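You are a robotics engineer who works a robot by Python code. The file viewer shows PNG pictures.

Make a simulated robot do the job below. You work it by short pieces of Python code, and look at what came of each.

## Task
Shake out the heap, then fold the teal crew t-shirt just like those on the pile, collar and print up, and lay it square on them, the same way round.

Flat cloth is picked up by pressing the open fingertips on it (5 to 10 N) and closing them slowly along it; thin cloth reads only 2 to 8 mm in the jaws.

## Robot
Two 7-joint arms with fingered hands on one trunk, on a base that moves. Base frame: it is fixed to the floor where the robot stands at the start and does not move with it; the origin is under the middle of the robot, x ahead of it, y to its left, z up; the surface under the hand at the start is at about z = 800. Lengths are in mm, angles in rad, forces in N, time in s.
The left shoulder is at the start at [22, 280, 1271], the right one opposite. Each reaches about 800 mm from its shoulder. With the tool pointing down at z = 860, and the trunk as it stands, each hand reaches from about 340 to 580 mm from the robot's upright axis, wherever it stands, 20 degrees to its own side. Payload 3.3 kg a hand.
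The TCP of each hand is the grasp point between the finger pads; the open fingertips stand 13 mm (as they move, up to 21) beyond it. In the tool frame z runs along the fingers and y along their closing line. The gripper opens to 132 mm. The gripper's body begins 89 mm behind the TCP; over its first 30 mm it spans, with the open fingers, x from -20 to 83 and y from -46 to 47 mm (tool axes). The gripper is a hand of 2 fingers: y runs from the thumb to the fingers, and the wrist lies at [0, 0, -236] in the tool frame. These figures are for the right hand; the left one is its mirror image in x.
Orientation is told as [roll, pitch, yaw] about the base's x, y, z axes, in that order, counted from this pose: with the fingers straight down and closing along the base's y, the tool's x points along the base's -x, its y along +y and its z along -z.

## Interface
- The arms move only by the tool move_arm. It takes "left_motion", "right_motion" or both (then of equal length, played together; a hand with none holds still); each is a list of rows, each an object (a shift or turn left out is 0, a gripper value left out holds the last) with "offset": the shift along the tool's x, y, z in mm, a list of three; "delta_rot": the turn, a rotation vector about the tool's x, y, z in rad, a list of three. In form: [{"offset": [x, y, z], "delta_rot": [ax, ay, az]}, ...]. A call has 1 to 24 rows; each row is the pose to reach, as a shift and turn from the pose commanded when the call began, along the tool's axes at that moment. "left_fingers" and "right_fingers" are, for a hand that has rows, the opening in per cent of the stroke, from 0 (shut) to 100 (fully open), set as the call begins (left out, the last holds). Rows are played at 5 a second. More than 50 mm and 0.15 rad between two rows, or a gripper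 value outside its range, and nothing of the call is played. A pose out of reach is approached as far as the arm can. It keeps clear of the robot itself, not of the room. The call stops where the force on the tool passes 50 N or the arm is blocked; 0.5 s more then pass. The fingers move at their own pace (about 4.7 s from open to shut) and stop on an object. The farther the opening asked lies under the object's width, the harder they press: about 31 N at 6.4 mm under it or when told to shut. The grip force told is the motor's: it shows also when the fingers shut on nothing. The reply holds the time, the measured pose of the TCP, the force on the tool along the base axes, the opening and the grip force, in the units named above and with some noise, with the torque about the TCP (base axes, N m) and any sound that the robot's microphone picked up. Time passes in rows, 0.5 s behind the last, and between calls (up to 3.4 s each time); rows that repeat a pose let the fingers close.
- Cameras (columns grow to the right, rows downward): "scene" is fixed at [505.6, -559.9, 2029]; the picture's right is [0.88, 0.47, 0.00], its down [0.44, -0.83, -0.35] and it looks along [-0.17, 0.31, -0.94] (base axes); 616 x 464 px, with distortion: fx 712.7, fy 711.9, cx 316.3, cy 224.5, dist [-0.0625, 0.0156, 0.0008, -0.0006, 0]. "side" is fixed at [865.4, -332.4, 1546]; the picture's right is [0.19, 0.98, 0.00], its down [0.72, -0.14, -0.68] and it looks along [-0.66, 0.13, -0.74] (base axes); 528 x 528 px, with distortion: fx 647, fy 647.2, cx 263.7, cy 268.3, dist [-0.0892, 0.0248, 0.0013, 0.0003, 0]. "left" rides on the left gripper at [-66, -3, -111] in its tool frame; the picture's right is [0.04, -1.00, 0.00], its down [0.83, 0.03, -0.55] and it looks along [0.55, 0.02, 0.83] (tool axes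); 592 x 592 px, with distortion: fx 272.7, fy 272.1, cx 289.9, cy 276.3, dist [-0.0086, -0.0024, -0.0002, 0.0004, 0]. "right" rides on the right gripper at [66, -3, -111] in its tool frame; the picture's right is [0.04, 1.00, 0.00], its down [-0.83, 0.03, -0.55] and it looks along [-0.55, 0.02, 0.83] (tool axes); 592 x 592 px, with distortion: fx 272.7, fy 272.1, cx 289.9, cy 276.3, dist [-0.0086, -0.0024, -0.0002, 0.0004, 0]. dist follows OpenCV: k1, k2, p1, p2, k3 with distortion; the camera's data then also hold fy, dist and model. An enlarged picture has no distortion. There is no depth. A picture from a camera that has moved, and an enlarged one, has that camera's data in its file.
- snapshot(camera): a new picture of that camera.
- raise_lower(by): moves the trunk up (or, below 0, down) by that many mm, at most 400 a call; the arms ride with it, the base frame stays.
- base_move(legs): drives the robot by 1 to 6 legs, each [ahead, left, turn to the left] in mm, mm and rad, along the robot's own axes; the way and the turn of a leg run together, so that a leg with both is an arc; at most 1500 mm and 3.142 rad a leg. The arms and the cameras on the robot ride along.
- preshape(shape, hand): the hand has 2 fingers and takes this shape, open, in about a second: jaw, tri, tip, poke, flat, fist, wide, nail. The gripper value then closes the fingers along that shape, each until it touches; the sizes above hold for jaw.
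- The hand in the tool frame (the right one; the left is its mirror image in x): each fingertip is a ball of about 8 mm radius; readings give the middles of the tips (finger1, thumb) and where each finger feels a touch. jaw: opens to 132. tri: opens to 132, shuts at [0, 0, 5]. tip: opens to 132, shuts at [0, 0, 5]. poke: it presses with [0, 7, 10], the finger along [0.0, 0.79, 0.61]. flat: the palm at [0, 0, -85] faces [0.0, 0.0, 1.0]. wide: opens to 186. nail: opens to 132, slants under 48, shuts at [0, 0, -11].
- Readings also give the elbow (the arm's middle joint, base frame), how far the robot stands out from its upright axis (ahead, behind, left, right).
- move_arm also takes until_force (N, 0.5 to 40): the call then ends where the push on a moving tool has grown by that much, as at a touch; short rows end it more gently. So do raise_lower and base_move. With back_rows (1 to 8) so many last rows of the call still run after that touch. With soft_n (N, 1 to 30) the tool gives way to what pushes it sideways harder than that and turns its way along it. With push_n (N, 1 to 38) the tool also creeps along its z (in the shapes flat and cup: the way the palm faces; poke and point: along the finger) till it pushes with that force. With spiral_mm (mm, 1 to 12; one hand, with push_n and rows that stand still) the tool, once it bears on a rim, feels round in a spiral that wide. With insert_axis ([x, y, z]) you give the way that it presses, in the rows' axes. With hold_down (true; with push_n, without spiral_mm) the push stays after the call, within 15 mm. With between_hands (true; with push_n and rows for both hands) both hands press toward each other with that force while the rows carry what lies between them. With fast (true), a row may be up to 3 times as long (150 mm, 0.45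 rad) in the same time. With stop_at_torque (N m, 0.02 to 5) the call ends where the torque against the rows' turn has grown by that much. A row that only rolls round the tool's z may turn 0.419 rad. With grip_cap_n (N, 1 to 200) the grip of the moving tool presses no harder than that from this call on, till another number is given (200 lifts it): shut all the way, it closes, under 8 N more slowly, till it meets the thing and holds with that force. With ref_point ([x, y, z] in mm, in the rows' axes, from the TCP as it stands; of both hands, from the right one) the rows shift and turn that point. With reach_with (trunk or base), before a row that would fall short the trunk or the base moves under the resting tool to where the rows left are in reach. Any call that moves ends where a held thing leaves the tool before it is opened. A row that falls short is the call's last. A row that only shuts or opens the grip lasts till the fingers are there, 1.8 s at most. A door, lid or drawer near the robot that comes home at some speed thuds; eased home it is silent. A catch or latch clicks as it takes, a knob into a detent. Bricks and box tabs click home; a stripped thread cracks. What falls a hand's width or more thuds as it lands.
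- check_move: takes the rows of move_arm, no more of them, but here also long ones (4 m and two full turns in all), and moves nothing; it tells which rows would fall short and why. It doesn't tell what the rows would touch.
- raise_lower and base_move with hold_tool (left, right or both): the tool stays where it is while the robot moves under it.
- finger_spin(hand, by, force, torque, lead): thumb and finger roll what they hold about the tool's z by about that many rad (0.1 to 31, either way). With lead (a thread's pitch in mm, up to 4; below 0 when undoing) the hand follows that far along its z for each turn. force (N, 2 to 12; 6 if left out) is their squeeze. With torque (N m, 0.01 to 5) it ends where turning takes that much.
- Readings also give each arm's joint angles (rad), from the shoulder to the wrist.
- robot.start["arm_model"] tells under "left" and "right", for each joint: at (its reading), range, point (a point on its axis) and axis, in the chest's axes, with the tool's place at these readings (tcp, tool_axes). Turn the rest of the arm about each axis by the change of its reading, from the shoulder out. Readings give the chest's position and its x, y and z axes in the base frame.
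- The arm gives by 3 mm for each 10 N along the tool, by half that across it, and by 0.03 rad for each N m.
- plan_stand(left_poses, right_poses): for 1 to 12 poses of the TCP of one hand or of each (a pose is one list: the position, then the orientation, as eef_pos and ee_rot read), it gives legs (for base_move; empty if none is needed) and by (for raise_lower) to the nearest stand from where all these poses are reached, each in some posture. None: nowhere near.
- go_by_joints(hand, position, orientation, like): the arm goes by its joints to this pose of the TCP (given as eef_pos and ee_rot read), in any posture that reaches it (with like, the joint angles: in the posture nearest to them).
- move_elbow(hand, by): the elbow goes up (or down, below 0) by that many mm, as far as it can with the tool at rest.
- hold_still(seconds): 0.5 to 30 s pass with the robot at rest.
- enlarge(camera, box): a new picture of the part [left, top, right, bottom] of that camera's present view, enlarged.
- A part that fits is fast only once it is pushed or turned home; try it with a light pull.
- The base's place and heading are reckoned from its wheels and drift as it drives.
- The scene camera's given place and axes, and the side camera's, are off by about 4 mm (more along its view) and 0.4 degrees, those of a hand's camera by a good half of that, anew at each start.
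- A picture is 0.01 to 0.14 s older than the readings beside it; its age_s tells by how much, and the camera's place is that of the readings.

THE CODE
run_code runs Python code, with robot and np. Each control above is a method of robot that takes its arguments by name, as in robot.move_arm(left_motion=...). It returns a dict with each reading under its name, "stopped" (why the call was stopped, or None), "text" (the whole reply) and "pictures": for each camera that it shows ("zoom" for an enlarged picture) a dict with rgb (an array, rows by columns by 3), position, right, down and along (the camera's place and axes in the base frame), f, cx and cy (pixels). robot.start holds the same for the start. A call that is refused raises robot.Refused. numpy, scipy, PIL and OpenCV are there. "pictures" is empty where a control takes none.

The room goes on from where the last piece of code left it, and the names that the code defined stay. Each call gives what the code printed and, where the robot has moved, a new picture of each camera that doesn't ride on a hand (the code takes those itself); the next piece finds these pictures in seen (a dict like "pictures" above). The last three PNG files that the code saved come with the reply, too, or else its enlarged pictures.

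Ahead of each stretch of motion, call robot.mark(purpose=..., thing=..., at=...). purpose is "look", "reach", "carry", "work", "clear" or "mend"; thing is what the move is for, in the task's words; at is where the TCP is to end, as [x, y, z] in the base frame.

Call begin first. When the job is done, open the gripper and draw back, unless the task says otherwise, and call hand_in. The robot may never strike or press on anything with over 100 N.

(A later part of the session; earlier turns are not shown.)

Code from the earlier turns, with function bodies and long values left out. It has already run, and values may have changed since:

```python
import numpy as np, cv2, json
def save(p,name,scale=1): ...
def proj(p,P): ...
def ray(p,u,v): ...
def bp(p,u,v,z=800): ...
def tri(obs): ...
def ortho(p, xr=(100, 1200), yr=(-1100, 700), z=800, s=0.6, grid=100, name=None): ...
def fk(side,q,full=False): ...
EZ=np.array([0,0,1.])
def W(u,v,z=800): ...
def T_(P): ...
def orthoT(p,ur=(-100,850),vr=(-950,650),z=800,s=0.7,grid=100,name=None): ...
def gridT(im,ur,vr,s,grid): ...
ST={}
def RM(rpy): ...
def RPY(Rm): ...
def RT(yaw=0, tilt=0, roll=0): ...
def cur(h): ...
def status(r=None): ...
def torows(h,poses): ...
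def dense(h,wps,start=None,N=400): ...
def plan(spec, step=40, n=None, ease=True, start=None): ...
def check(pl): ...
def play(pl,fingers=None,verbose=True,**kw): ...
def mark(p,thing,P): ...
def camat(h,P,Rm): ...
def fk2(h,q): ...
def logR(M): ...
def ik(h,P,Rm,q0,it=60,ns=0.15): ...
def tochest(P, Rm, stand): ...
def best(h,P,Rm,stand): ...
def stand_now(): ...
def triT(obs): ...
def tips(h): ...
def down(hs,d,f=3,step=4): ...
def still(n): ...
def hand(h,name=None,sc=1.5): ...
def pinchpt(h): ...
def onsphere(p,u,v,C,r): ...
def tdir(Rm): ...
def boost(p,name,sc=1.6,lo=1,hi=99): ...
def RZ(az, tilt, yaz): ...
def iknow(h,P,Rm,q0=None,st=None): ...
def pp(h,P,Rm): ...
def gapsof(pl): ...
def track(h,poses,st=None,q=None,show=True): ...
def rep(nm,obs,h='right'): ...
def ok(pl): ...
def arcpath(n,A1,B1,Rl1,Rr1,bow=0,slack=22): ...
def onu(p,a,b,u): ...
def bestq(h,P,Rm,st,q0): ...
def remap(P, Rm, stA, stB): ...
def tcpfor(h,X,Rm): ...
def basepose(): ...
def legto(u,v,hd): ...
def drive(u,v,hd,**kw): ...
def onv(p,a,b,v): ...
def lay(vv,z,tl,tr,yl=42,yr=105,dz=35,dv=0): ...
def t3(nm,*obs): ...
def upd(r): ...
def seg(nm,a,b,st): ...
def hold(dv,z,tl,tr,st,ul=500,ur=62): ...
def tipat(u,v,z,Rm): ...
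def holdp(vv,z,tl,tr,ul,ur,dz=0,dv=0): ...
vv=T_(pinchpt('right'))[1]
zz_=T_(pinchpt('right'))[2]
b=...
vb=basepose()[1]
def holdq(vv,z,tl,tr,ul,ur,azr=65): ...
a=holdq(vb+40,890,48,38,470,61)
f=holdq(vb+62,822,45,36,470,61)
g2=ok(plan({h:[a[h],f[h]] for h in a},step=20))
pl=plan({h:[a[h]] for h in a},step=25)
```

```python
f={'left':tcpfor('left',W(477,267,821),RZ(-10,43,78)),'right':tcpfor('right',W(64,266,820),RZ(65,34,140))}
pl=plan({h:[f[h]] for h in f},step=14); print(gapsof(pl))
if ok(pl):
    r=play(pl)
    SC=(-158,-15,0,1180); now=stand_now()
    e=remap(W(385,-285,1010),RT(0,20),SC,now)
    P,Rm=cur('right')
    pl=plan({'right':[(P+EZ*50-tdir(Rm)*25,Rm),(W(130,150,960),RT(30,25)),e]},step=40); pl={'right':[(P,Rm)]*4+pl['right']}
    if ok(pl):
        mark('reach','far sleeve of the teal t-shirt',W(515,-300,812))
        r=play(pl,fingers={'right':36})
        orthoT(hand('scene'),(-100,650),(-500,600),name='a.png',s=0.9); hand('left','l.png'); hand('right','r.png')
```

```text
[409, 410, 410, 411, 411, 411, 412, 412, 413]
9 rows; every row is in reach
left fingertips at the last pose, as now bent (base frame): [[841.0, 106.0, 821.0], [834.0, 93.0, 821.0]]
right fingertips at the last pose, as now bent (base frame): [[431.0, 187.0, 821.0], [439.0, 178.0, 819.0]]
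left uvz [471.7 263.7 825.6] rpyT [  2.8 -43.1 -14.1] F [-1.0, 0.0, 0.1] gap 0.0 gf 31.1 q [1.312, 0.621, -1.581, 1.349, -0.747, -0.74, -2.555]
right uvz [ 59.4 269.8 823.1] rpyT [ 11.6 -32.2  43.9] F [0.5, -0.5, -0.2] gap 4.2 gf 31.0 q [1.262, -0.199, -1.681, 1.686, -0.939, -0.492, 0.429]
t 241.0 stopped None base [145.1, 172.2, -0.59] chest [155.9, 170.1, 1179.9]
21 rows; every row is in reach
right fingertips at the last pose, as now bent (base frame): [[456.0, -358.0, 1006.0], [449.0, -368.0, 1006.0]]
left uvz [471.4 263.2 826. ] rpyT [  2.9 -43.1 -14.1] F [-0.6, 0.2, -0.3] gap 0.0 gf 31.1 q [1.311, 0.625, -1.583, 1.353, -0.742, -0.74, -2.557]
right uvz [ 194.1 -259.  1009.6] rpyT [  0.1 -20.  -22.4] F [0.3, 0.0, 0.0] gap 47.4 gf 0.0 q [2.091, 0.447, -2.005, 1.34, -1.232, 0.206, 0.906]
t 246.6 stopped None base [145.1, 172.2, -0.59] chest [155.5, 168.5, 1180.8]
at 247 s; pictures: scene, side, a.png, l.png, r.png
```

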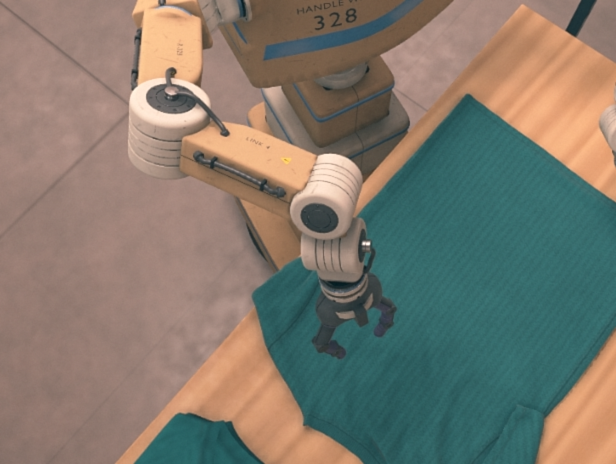

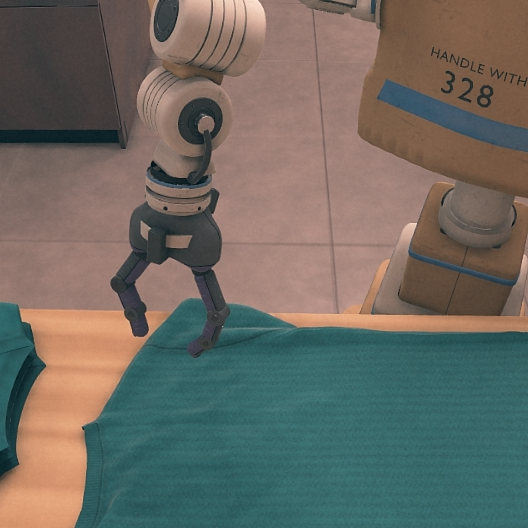

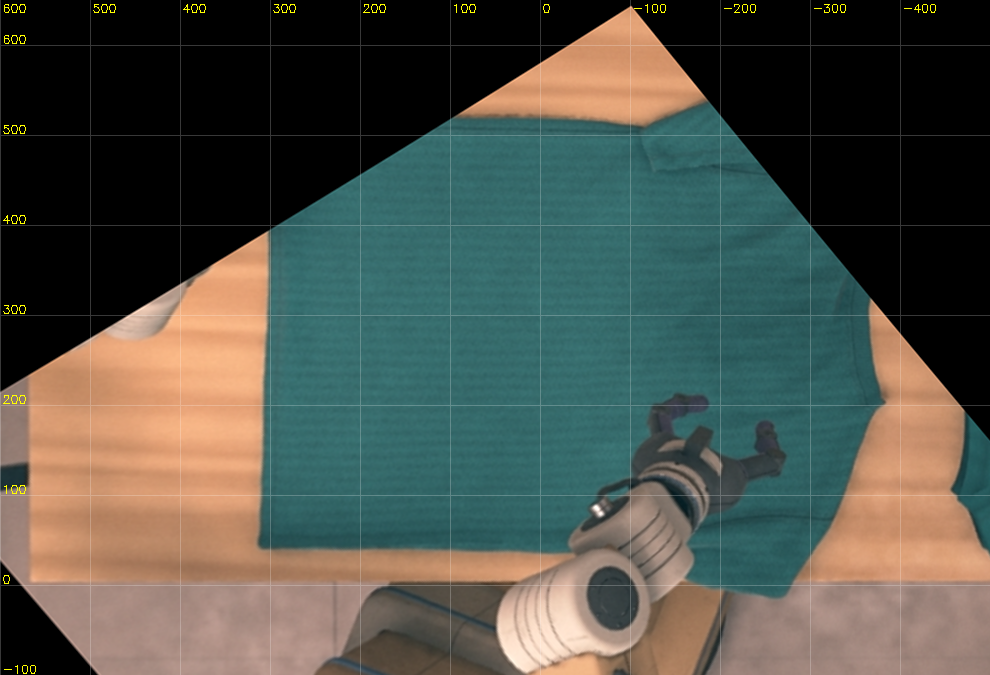

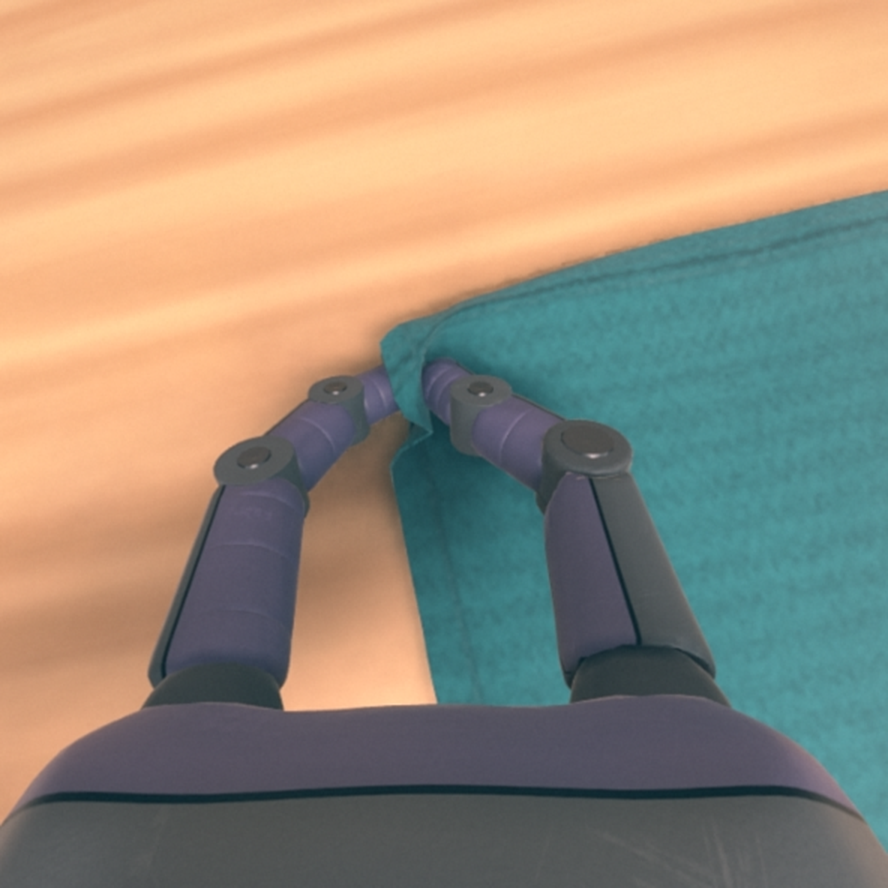

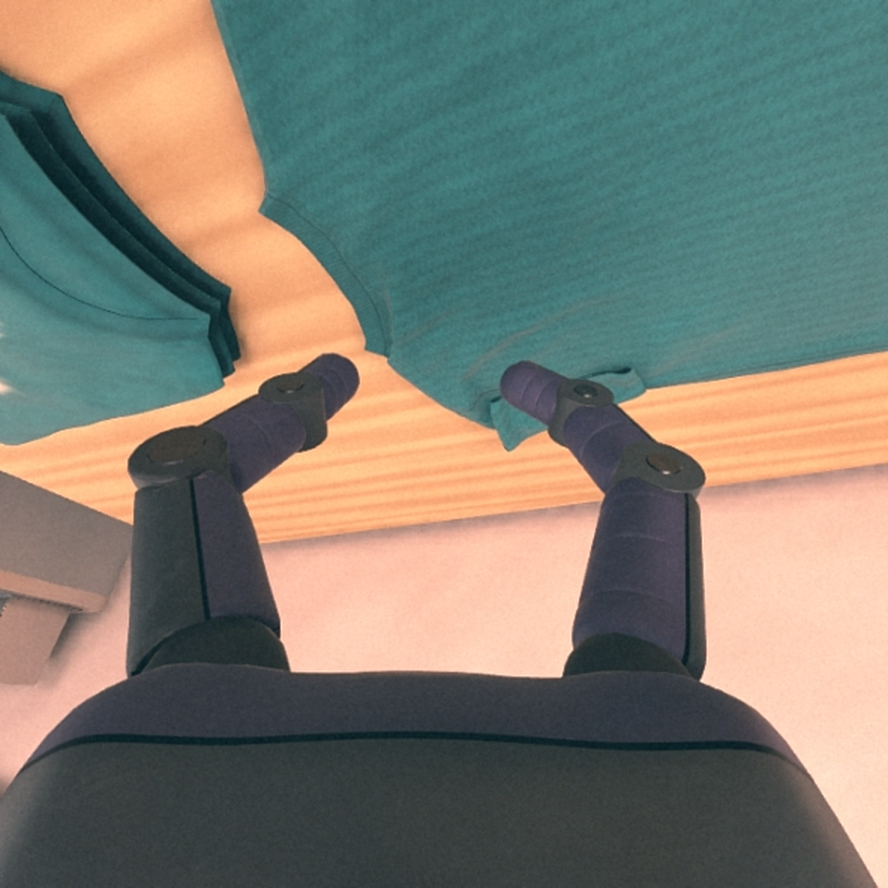

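```python
now=stand_now(); q=np.array(ST['left_joint angles']); P,Rm=cur('left'); worst=9
for t in np.linspace(0,1,8):
    st=tuple(np.array(now)*(1-t)+t*np.array([-149,-15,0,1180])); q,e_,m,el=iknow('left',P,Rm,q,st); worst=min(worst,m)
print(q.round(2),e_,worst)
print(best('right',W(520,-300,812),RT(0,36),(-149,-15,0,1180)))
if worst>0.1:
    drive(-158,-15,0,hold_tool='left'); status()
    prr=hand('right','r.png'); zr=robot.enlarge(camera='right',box=[150,30,450,330])['pictures']['zoom']; save(zr,'b.png',1.6)
    orthoT(prr,(250,640),(-480,0),z=804,s=2,grid=50,name='a.png')
```

```text
[ 1.53  0.55 -2.12  1.27 -0.38 -0.29 -2.66] 1.5665807762120612e-13 0.3416032539647569
(array([ 0.98201086,  0.18453425, -0.3909764 ,  0.62997298, -0.45975065,
       -0.84792918, -0.89731446]), np.float64(4.302105438246539e-13), np.float64(0.5859642466299854), array([ 270.81409396, -320.80574302, -135.92568089]))
base [-154.8   -8.8   -0.8] None
left uvz [475.3 258.7 826.5] rpyT [  3.  -43.1 -14.6] F [-0.7, 0.1, 0.1] gap 0.0 gf 30.4 q [1.349, 0.646, -1.676, 1.293, -0.538, -0.412, -2.929]
right uvz [ 392.6 -286.7 1009.4] rpyT [ -0.  -20.   -0.9] F [0.0, 0.0, 0.2] gap 47.4 gf 0.1 q [2.091, 0.447, -2.004, 1.344, -1.232, 0.202, 0.909]
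t 251.6 stopped None base [163.5, -42.7, -0.218] chest [172.2, -45.8, 1180.8]
at 252 s; pictures: scene, side, r.png, b.png, a.png
```

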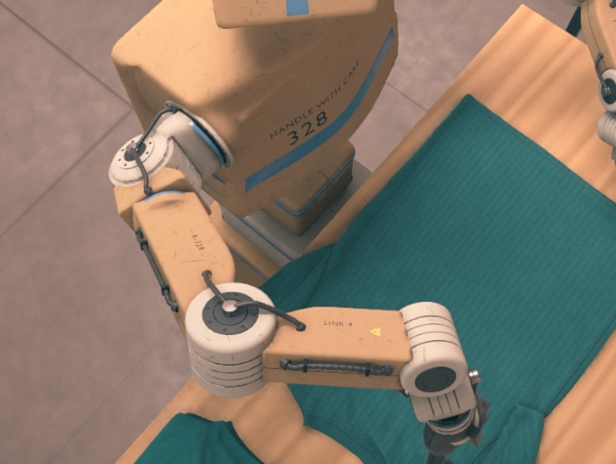

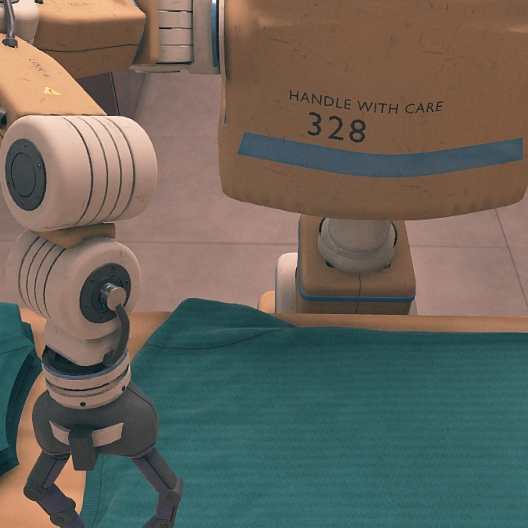

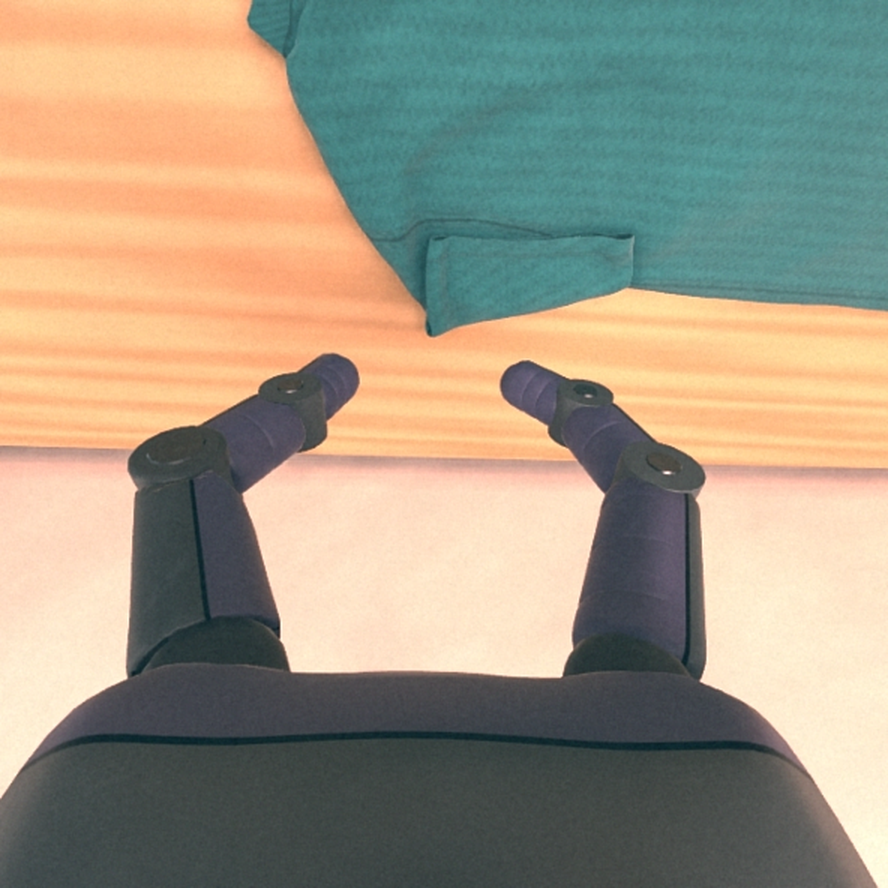

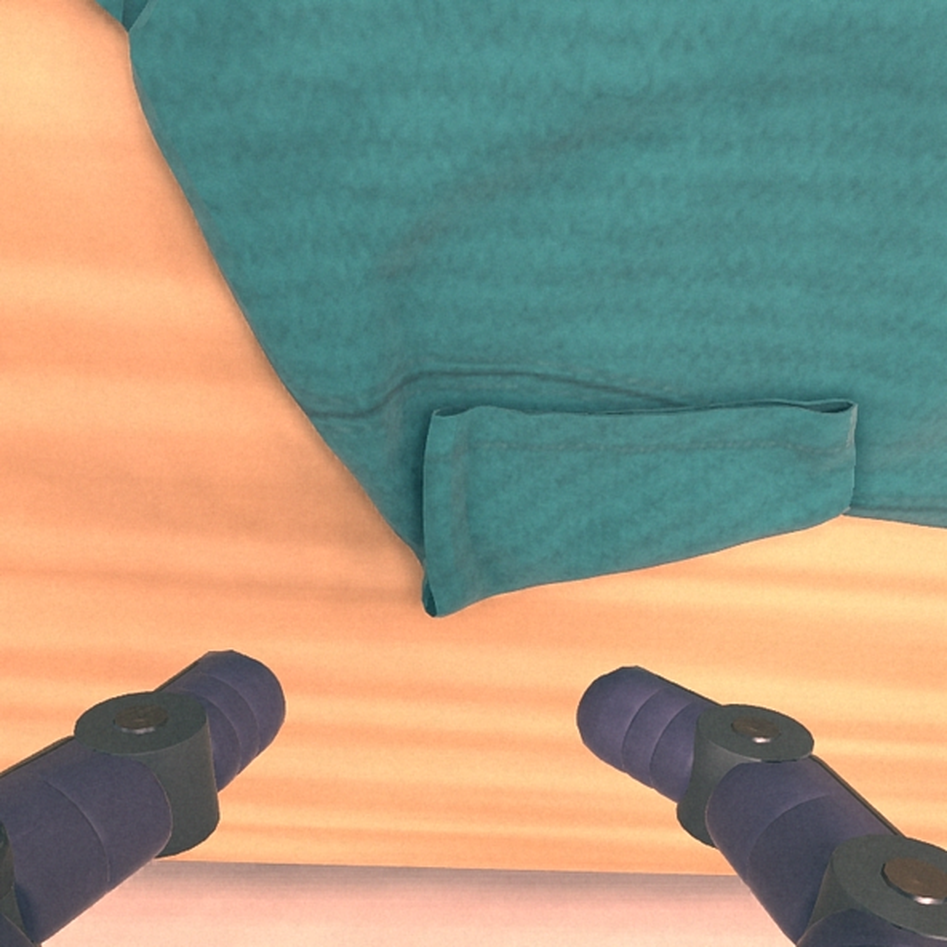

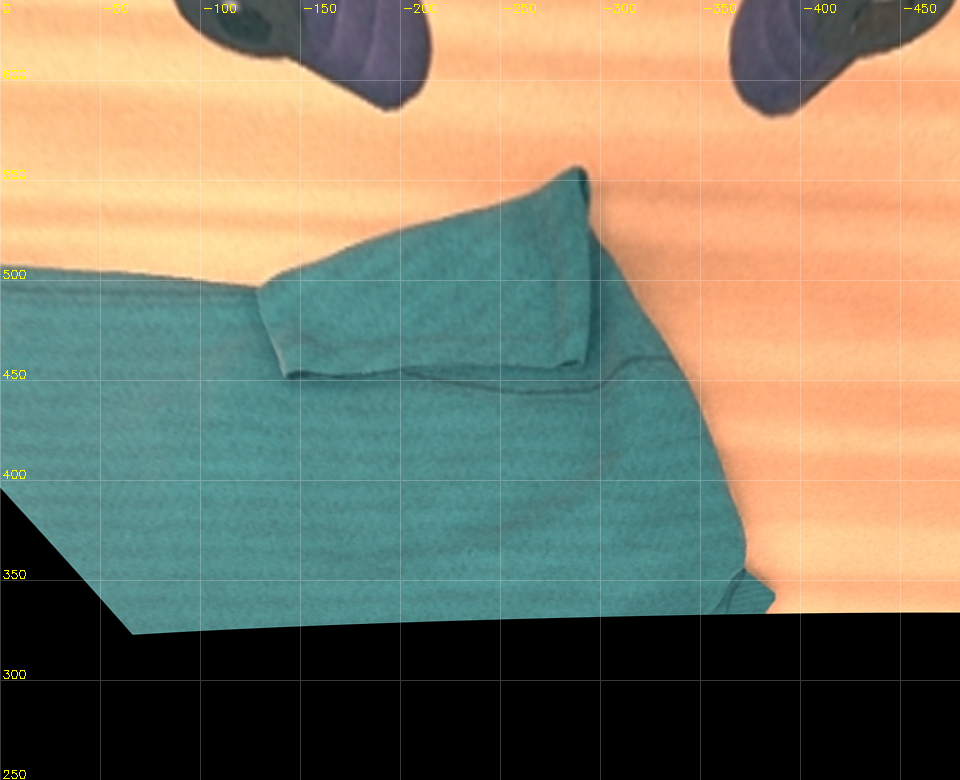

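```python
zr0=zr; Rr=RT(0,28)
pl=plan({'right':[tipat(466,-281,862,Rr)]},step=30)
if ok(pl):
    r=play(pl,fingers={'right':28})
    zr=robot.enlarge(camera='right',box=[170,0,470,300])['pictures']['zoom']; save(zr,'b.png',1.6)
    orthoT(zr,(420,570),(-360,-200),z=810,s=5,grid=10,name='a.png')
```

```text
7 rows; every row is in reach
right fingertips at the last pose, as now bent (base frame): [[723.0, -404.0, 862.0], [710.0, -466.0, 862.0]]
left uvz [475.5 258.8 826.2] rpyT [  2.9 -43.1 -14.6] F [-0.5, 0.3, 0.0] gap 0.0 gf 30.3 q [1.349, 0.646, -1.676, 1.295, -0.538, -0.412, -2.927]
right uvz [ 463.7 -281.1  866.1] rpyT [ -0.  -28.2  -0. ] F [-0.3, 0.0, -0.2] gap 36.8 gf 0.0 q [1.71, 0.358, -2.065, 1.079, -0.85, -0.044, 0.785]
t 253.5 stopped None base [163.5, -42.6, -0.218] chest [172.7, -45.6, 1180.8]
at 253 s; pictures: scene, side, b.png, a.png
```

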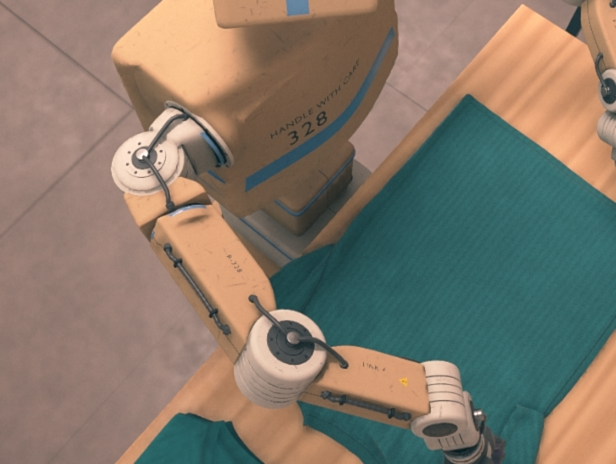

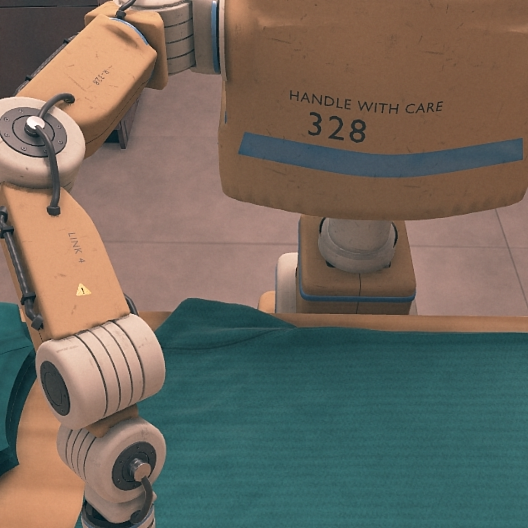

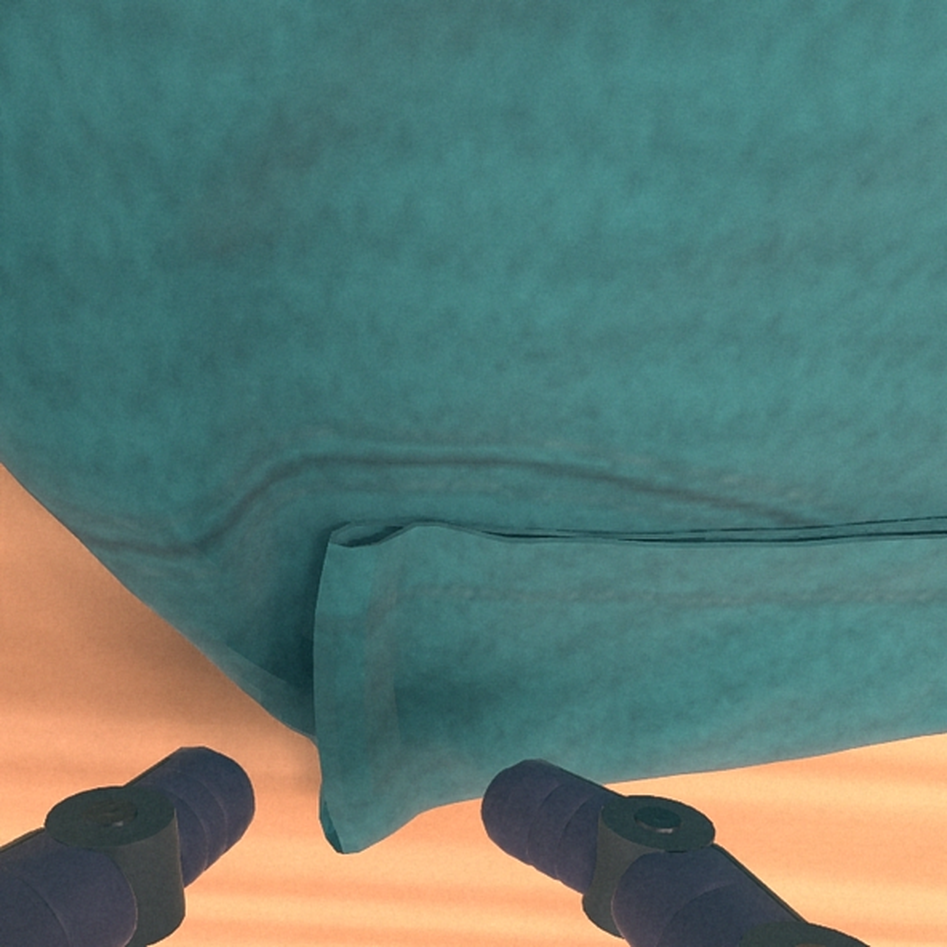

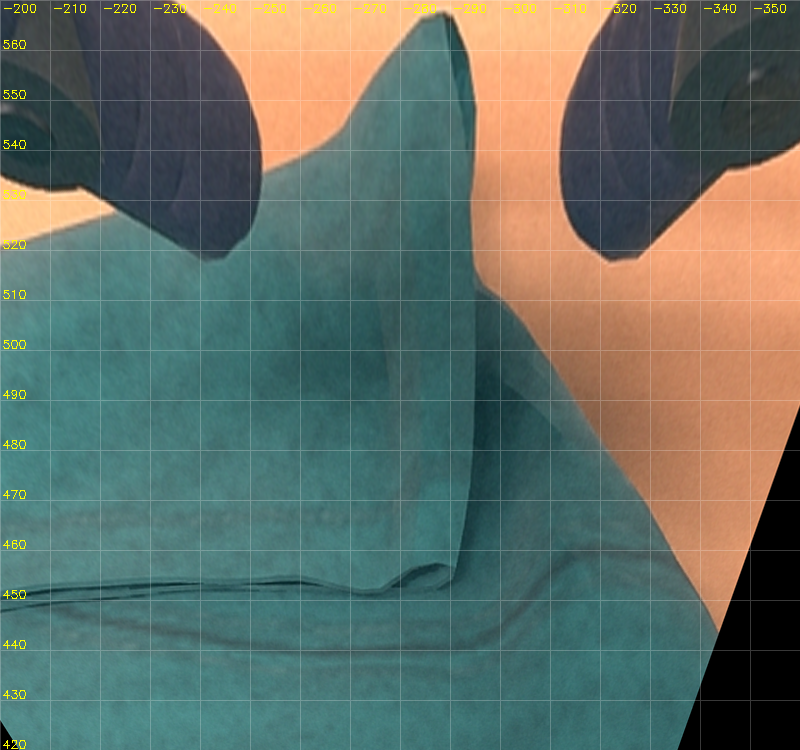

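```python
status()
ps=hand('scene','a.png'); pr=hand('right','b.png'); pl_=hand('left','c.png')
```

```text
left uvz [475.5 258.8 826.2] rpyT [  2.9 -43.1 -14.6] F [-0.5, 0.3, 0.0] gap 0.0 gf 30.3 q [1.349, 0.646, -1.676, 1.295, -0.538, -0.412, -2.927]
right uvz [ 463.7 -281.1  866.1] rpyT [ -0.  -28.2  -0. ] F [-0.3, 0.0, -0.2] gap 36.8 gf 0.0 q [1.71, 0.358, -2.065, 1.079, -0.85, -0.044, 0.785]
t 253.5 stopped None base [163.5, -42.6, -0.218] chest [172.7, -45.6, 1180.8]
at 253 s; pictures: a.png, b.png, c.png
```

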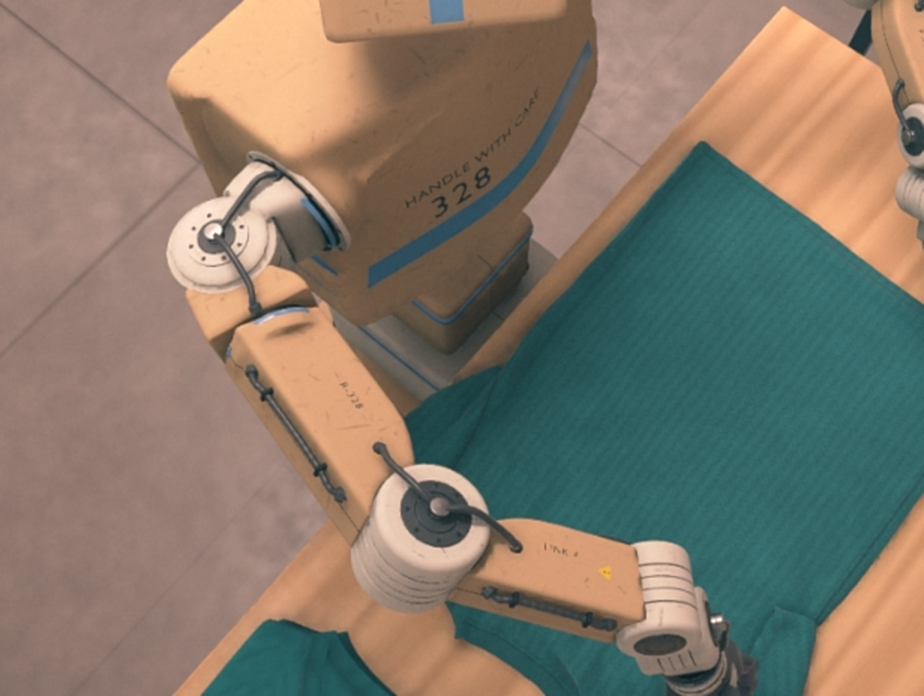

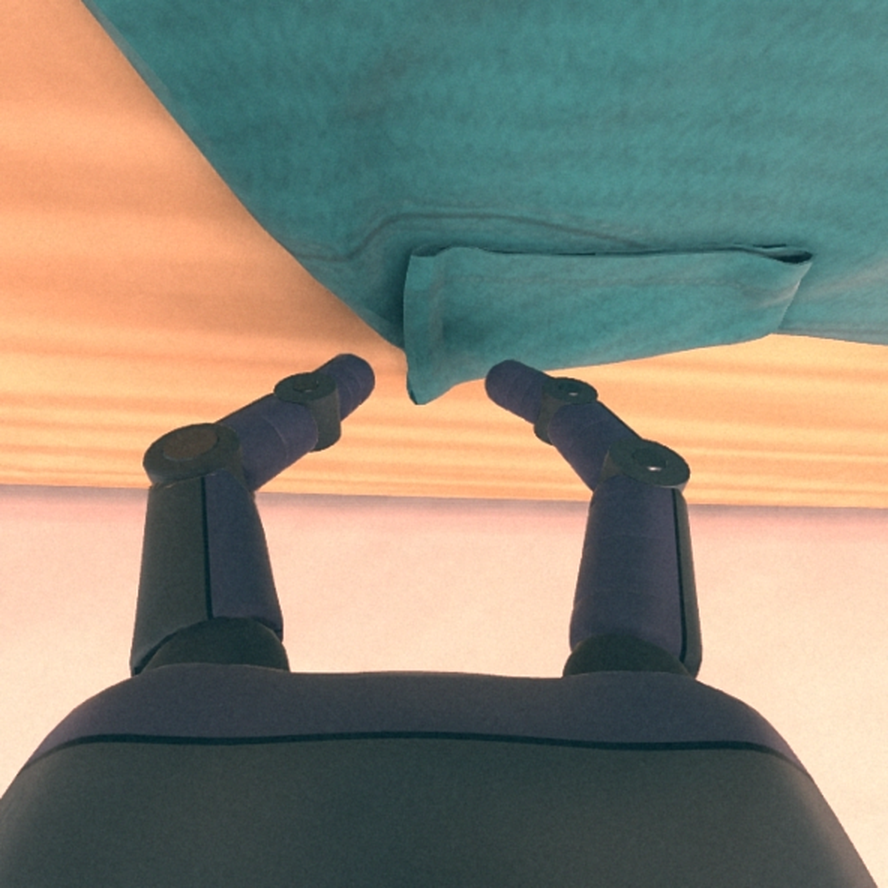

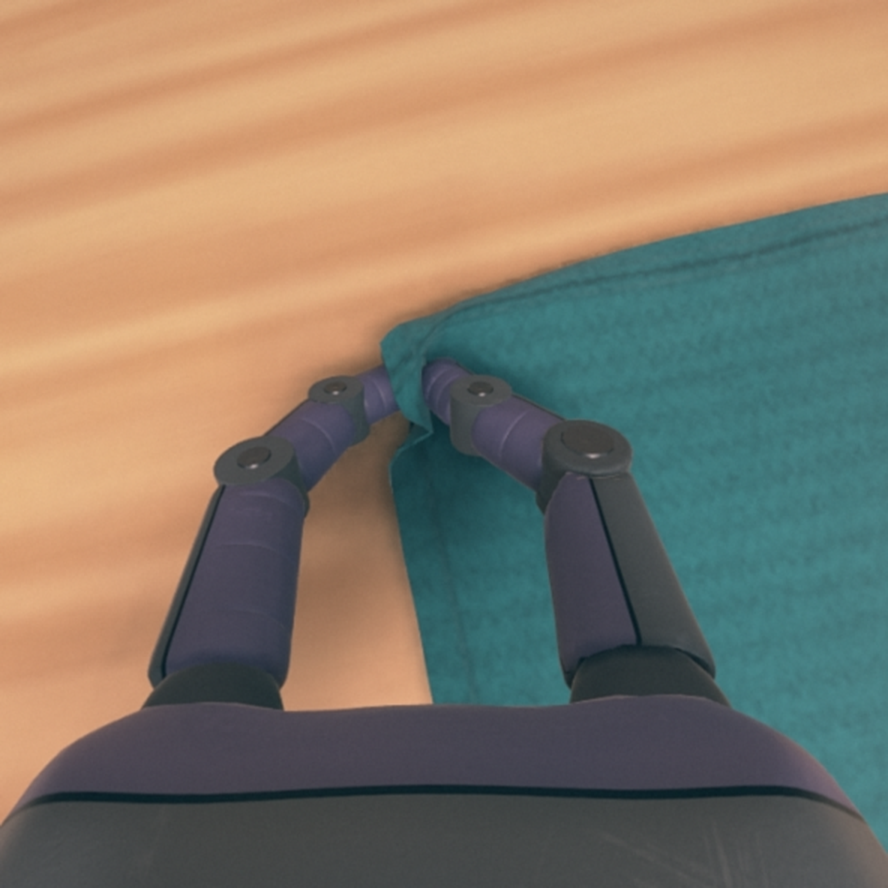

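```python
save(zr0,'a.png',1.6); save(zr,'b.png',1.6)
print(T_(zr0['position']),T_(zr['position']),zr0['rgb'].shape)
z3=robot.enlarge(camera='right',box=[220,120,360,290])['pictures']['zoom']; save(z3,'c.png',1.6); print(z3['rgb'].shape)
```

```text
[ 292.34588526 -287.65103239 1089.9       ] [ 352.88313037 -283.63332725  931.6       ] (592, 592, 3)
(592, 592, 3)
at 253 s; pictures: a.png, b.png, c.png
```

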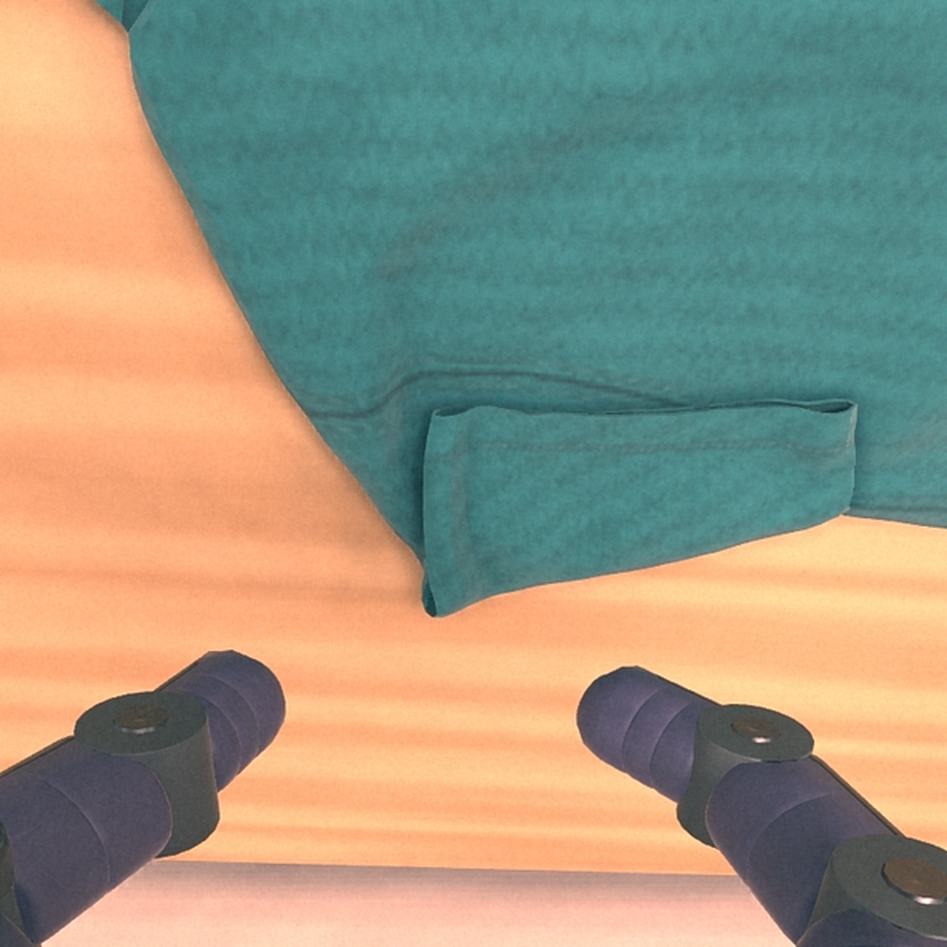

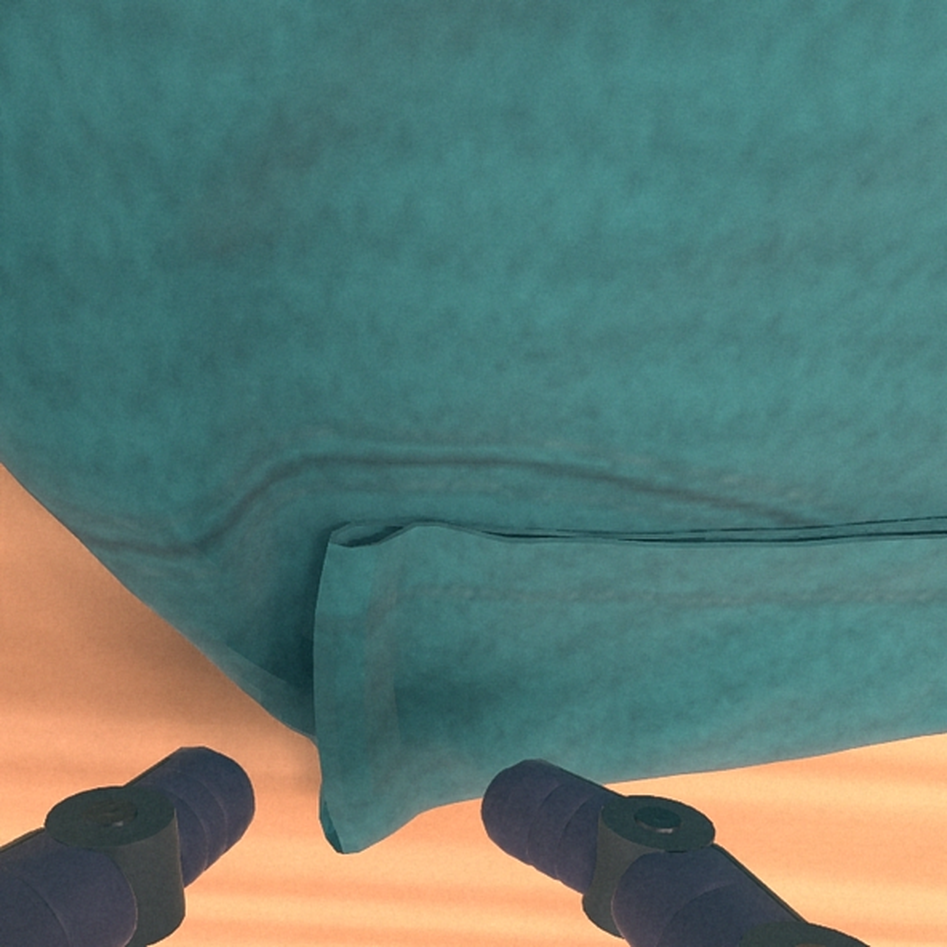

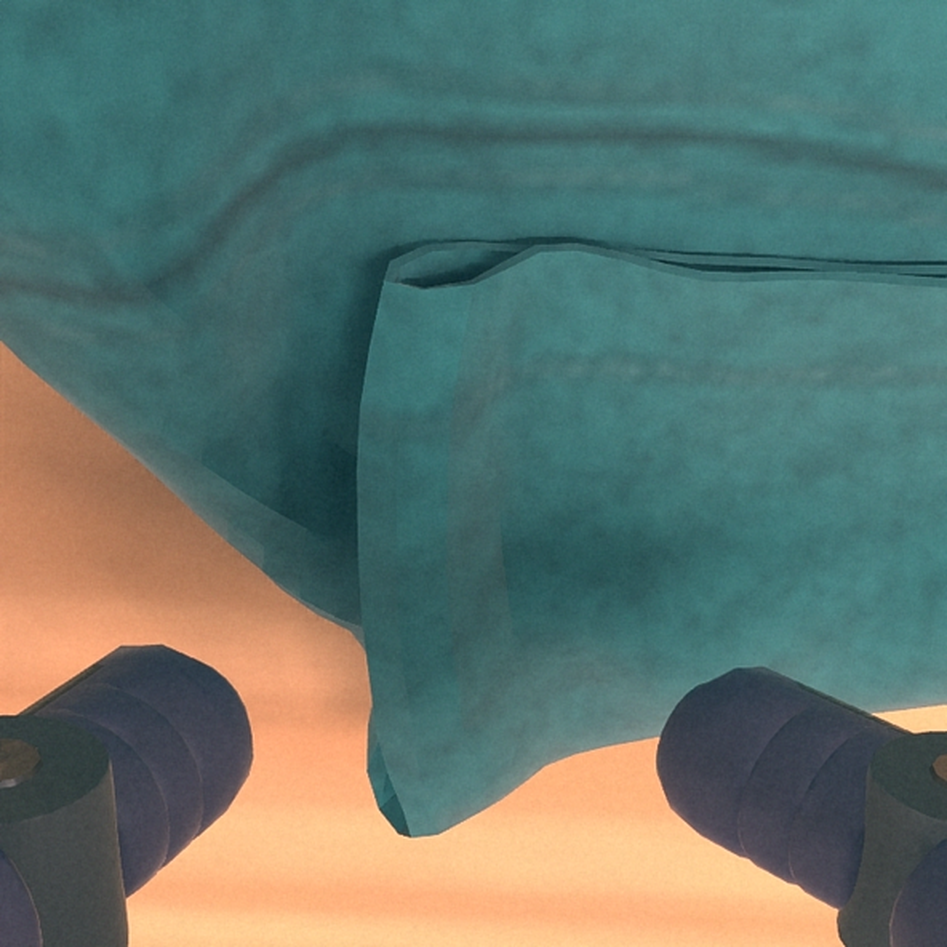

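```python
t3('corner',(zr0,433,416),(zr,331,541))
t3('loop top',(zr0,447,416),(zr,355,547))
t3('dip',(zr0,487,407),(zr,425,526))
t3('foldtip',(zr0,436,616),(zr,345,853))
t3('seam end',(zr0,305,413),(zr,85,541))
t3('seam kink',(zr0,372,415),(zr,195,553))
t3('seam top',(zr0,420,375),(zr,305,460))
print([T_(t).round(1) for t in tips('right')])
```

```text
corner [ 459. -291.  807.] [0. 0.]
loop top [ 456. -286.  812.] [0.2 0.2]
dip [ 456. -273.  805.] [1.1 1.1]
foldtip [ 534. -288.  829.] [0.4 0.4]
seam end [ 459. -335.  808.] [1. 1.]
seam kink [ 450. -312.  822.] [0.5 0.5]
seam top [ 448. -295.  800.] [0.1 0.1]
[array([ 185. , -156.1,  860.9]), array([ 194.5, -207.7,  862.6])]
at 253 s; pictures: none, as the robot has not moved
```

```python
print(ST['right_fingertips'])
Rr=RT(0,30)
g=tipat(478,-282,816.5,Rr); g1=tipat(476,-282,832,Rr)
pl=plan({'right':[g1,g]},step=18)
mark('reach','far sleeve of the t-shirt',g[0])
if ok(pl):
    play(pl,until_force=2.5)
    print(tips('right'))
    z4=robot.enlarge(camera='right',box=[200,130,380,310])['pictures']['zoom']; save(z4,'a.png',1.6)
```

```text
[[-0.1, 25.4, 5.9], [0.1, -27.0, 3.9]]
4 rows; every row is in reach
right fingertips at the last pose, as now bent (base frame): [[734.0, -412.0, 817.0], [722.0, -464.0, 818.0]]
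left uvz [475.6 258.9 826.1] rpyT [  2.9 -43.1 -14.5] F [-0.6, 0.2, 0.0] gap 0.0 gf 30.8 q [1.349, 0.646, -1.676, 1.295, -0.538, -0.412, -2.927]
right uvz [ 476.2 -281.5  820.9] rpyT [ -0.1 -29.5   0. ] F [0.4, 0.0, 0.1] gap 36.8 gf 0.0 q [1.588, 0.304, -2.084, 0.927, -0.742, -0.051, 0.73]
t 255.8 stopped None base [163.5, -42.6, -0.218] chest [172.8, -45.6, 1180.8]
[[ 479.2 -256.1  815.8]
 [ 478.  -308.5  817.5]]
at 256 s; pictures: scene, side, a.png
```

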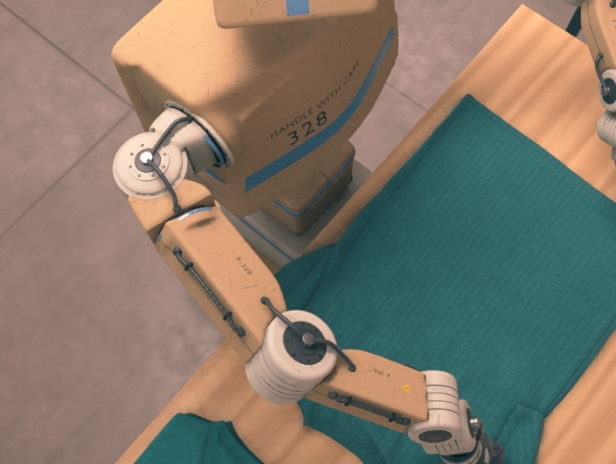

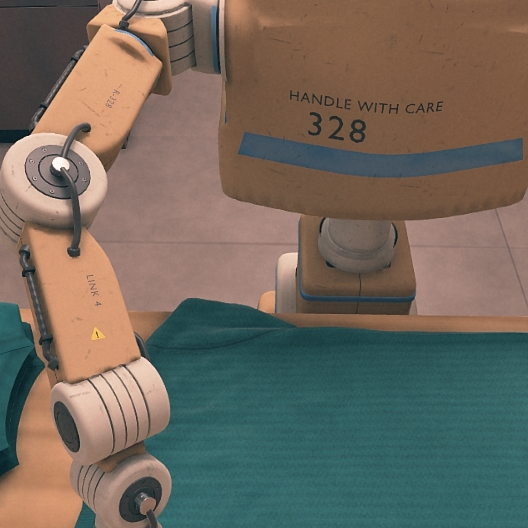

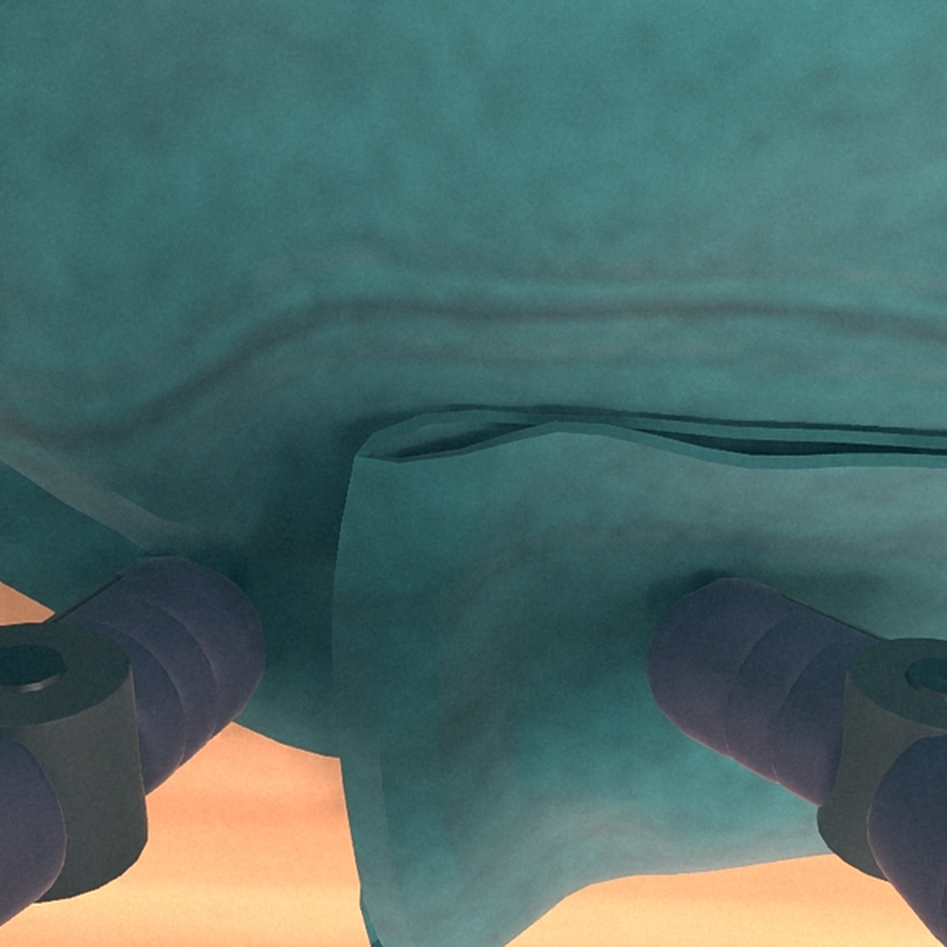

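```python
r=upd(robot.move_arm(right_motion=still(6),right_fingers=0)); status()
z5=robot.enlarge(camera='right',box=[200,130,380,310])['pictures']['zoom']; save(z5,'a.png',1.6)
print(tips('right'))
```

```text
left uvz [475.5 258.8 826.1] rpyT [  2.9 -43.1 -14.5] F [-0.7, 0.1, 0.0] gap 0.0 gf 31.2 q [1.347, 0.646, -1.676, 1.295, -0.538, -0.412, -2.927]
right uvz [ 476.3 -281.8  821.2] rpyT [ -0.1 -29.5  -0. ] F [0.4, 0.4, 0.2] gap 0.0 gf 30.6 q [1.588, 0.304, -2.084, 0.929, -0.742, -0.051, 0.73]
t 259.1 stopped None base [163.5, -42.6, -0.218] chest [172.7, -45.6, 1180.8]
[[ 479.7 -274.3  815. ]
 [ 479.3 -291.2  816. ]]
at 259 s; pictures: scene, side, a.png
```

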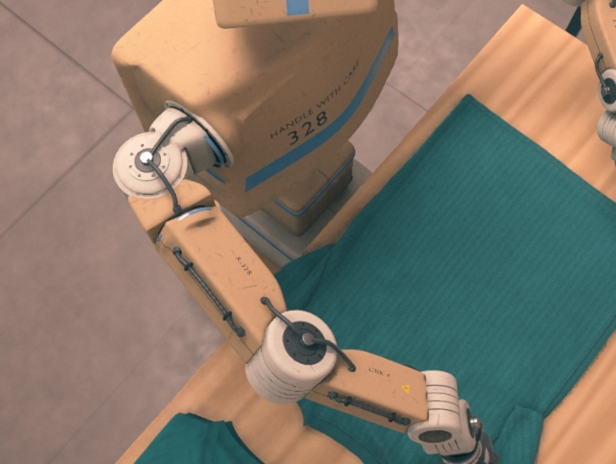

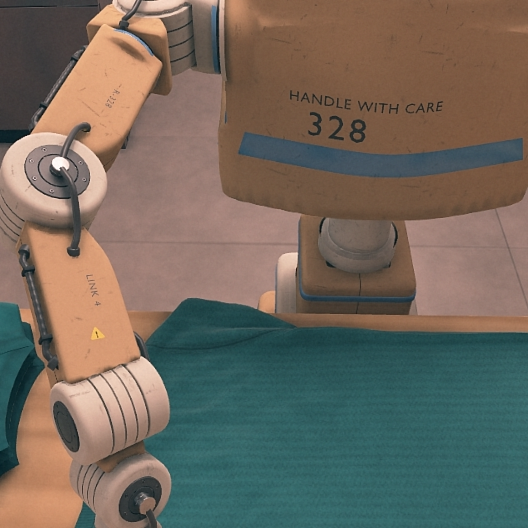

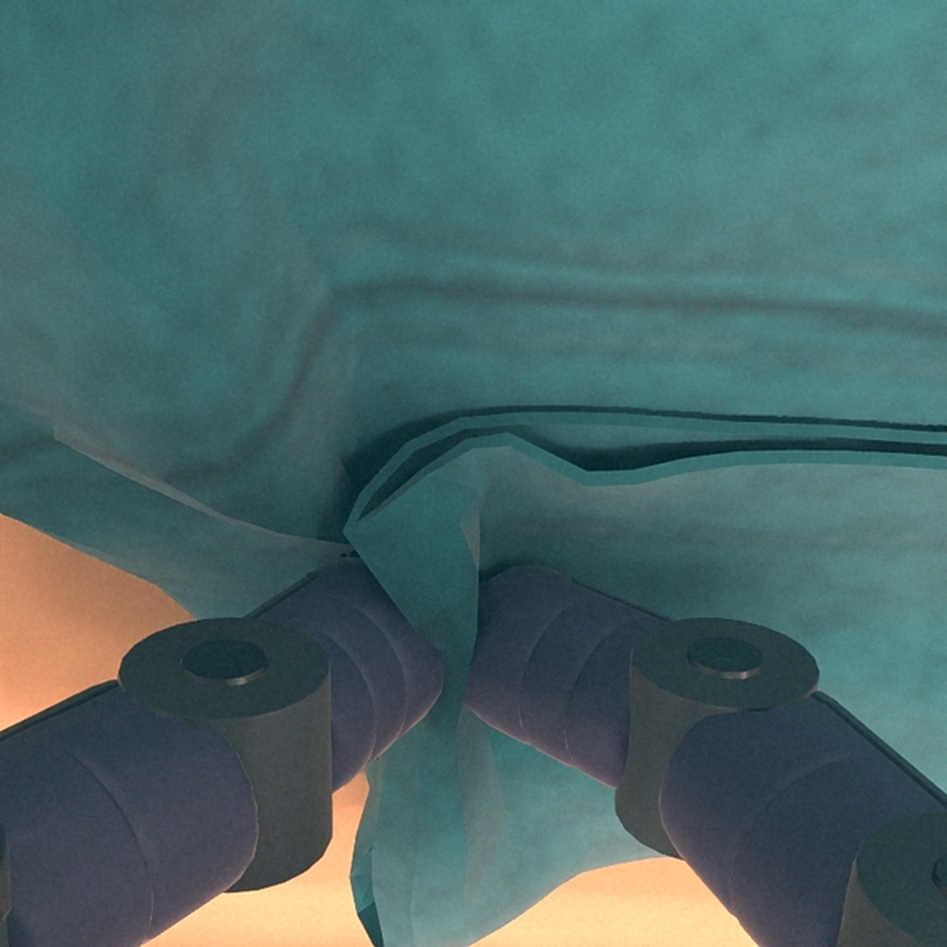

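```python
print(T_(pinchpt('left')).round(1),T_(pinchpt('right')).round(1))
Rr=RT(0,30)
g=tcpfor('right',W(478,-270,885),Rr)
pl=plan({'right':[g]},step=20)
mark('work','far side of the t-shirt',W(240,-260,830))
if ok(pl):
    play(pl)
    pr=hand('right','a.png')
```

```text
[480.8 261.4 821.3] [ 479.5 -282.7  815.5]
5 rows; every row is in reach
right fingertips at the last pose, as now bent (base frame): [[731.0, -418.0, 885.0], [728.0, -434.0, 885.0]]
left uvz [475.5 258.8 826.1] rpyT [  2.9 -43.1 -14.5] F [-0.8, 0.2, 0.2] gap 0.0 gf 31.8 q [1.347, 0.644, -1.676, 1.293, -0.536, -0.412, -2.929]
right uvz [ 474.  -269.9  890.8] rpyT [ -0.1 -30.3   0.1] F [0.3, 0.3, -0.1] gap 0.0 gf 30.5 q [1.758, 0.332, -2.075, 1.086, -0.857, -0.045, 0.819]
t 260.6 stopped None base [163.5, -42.6, -0.218] chest [172.7, -45.6, 1181.3]
at 261 s; pictures: scene, side, a.png
```

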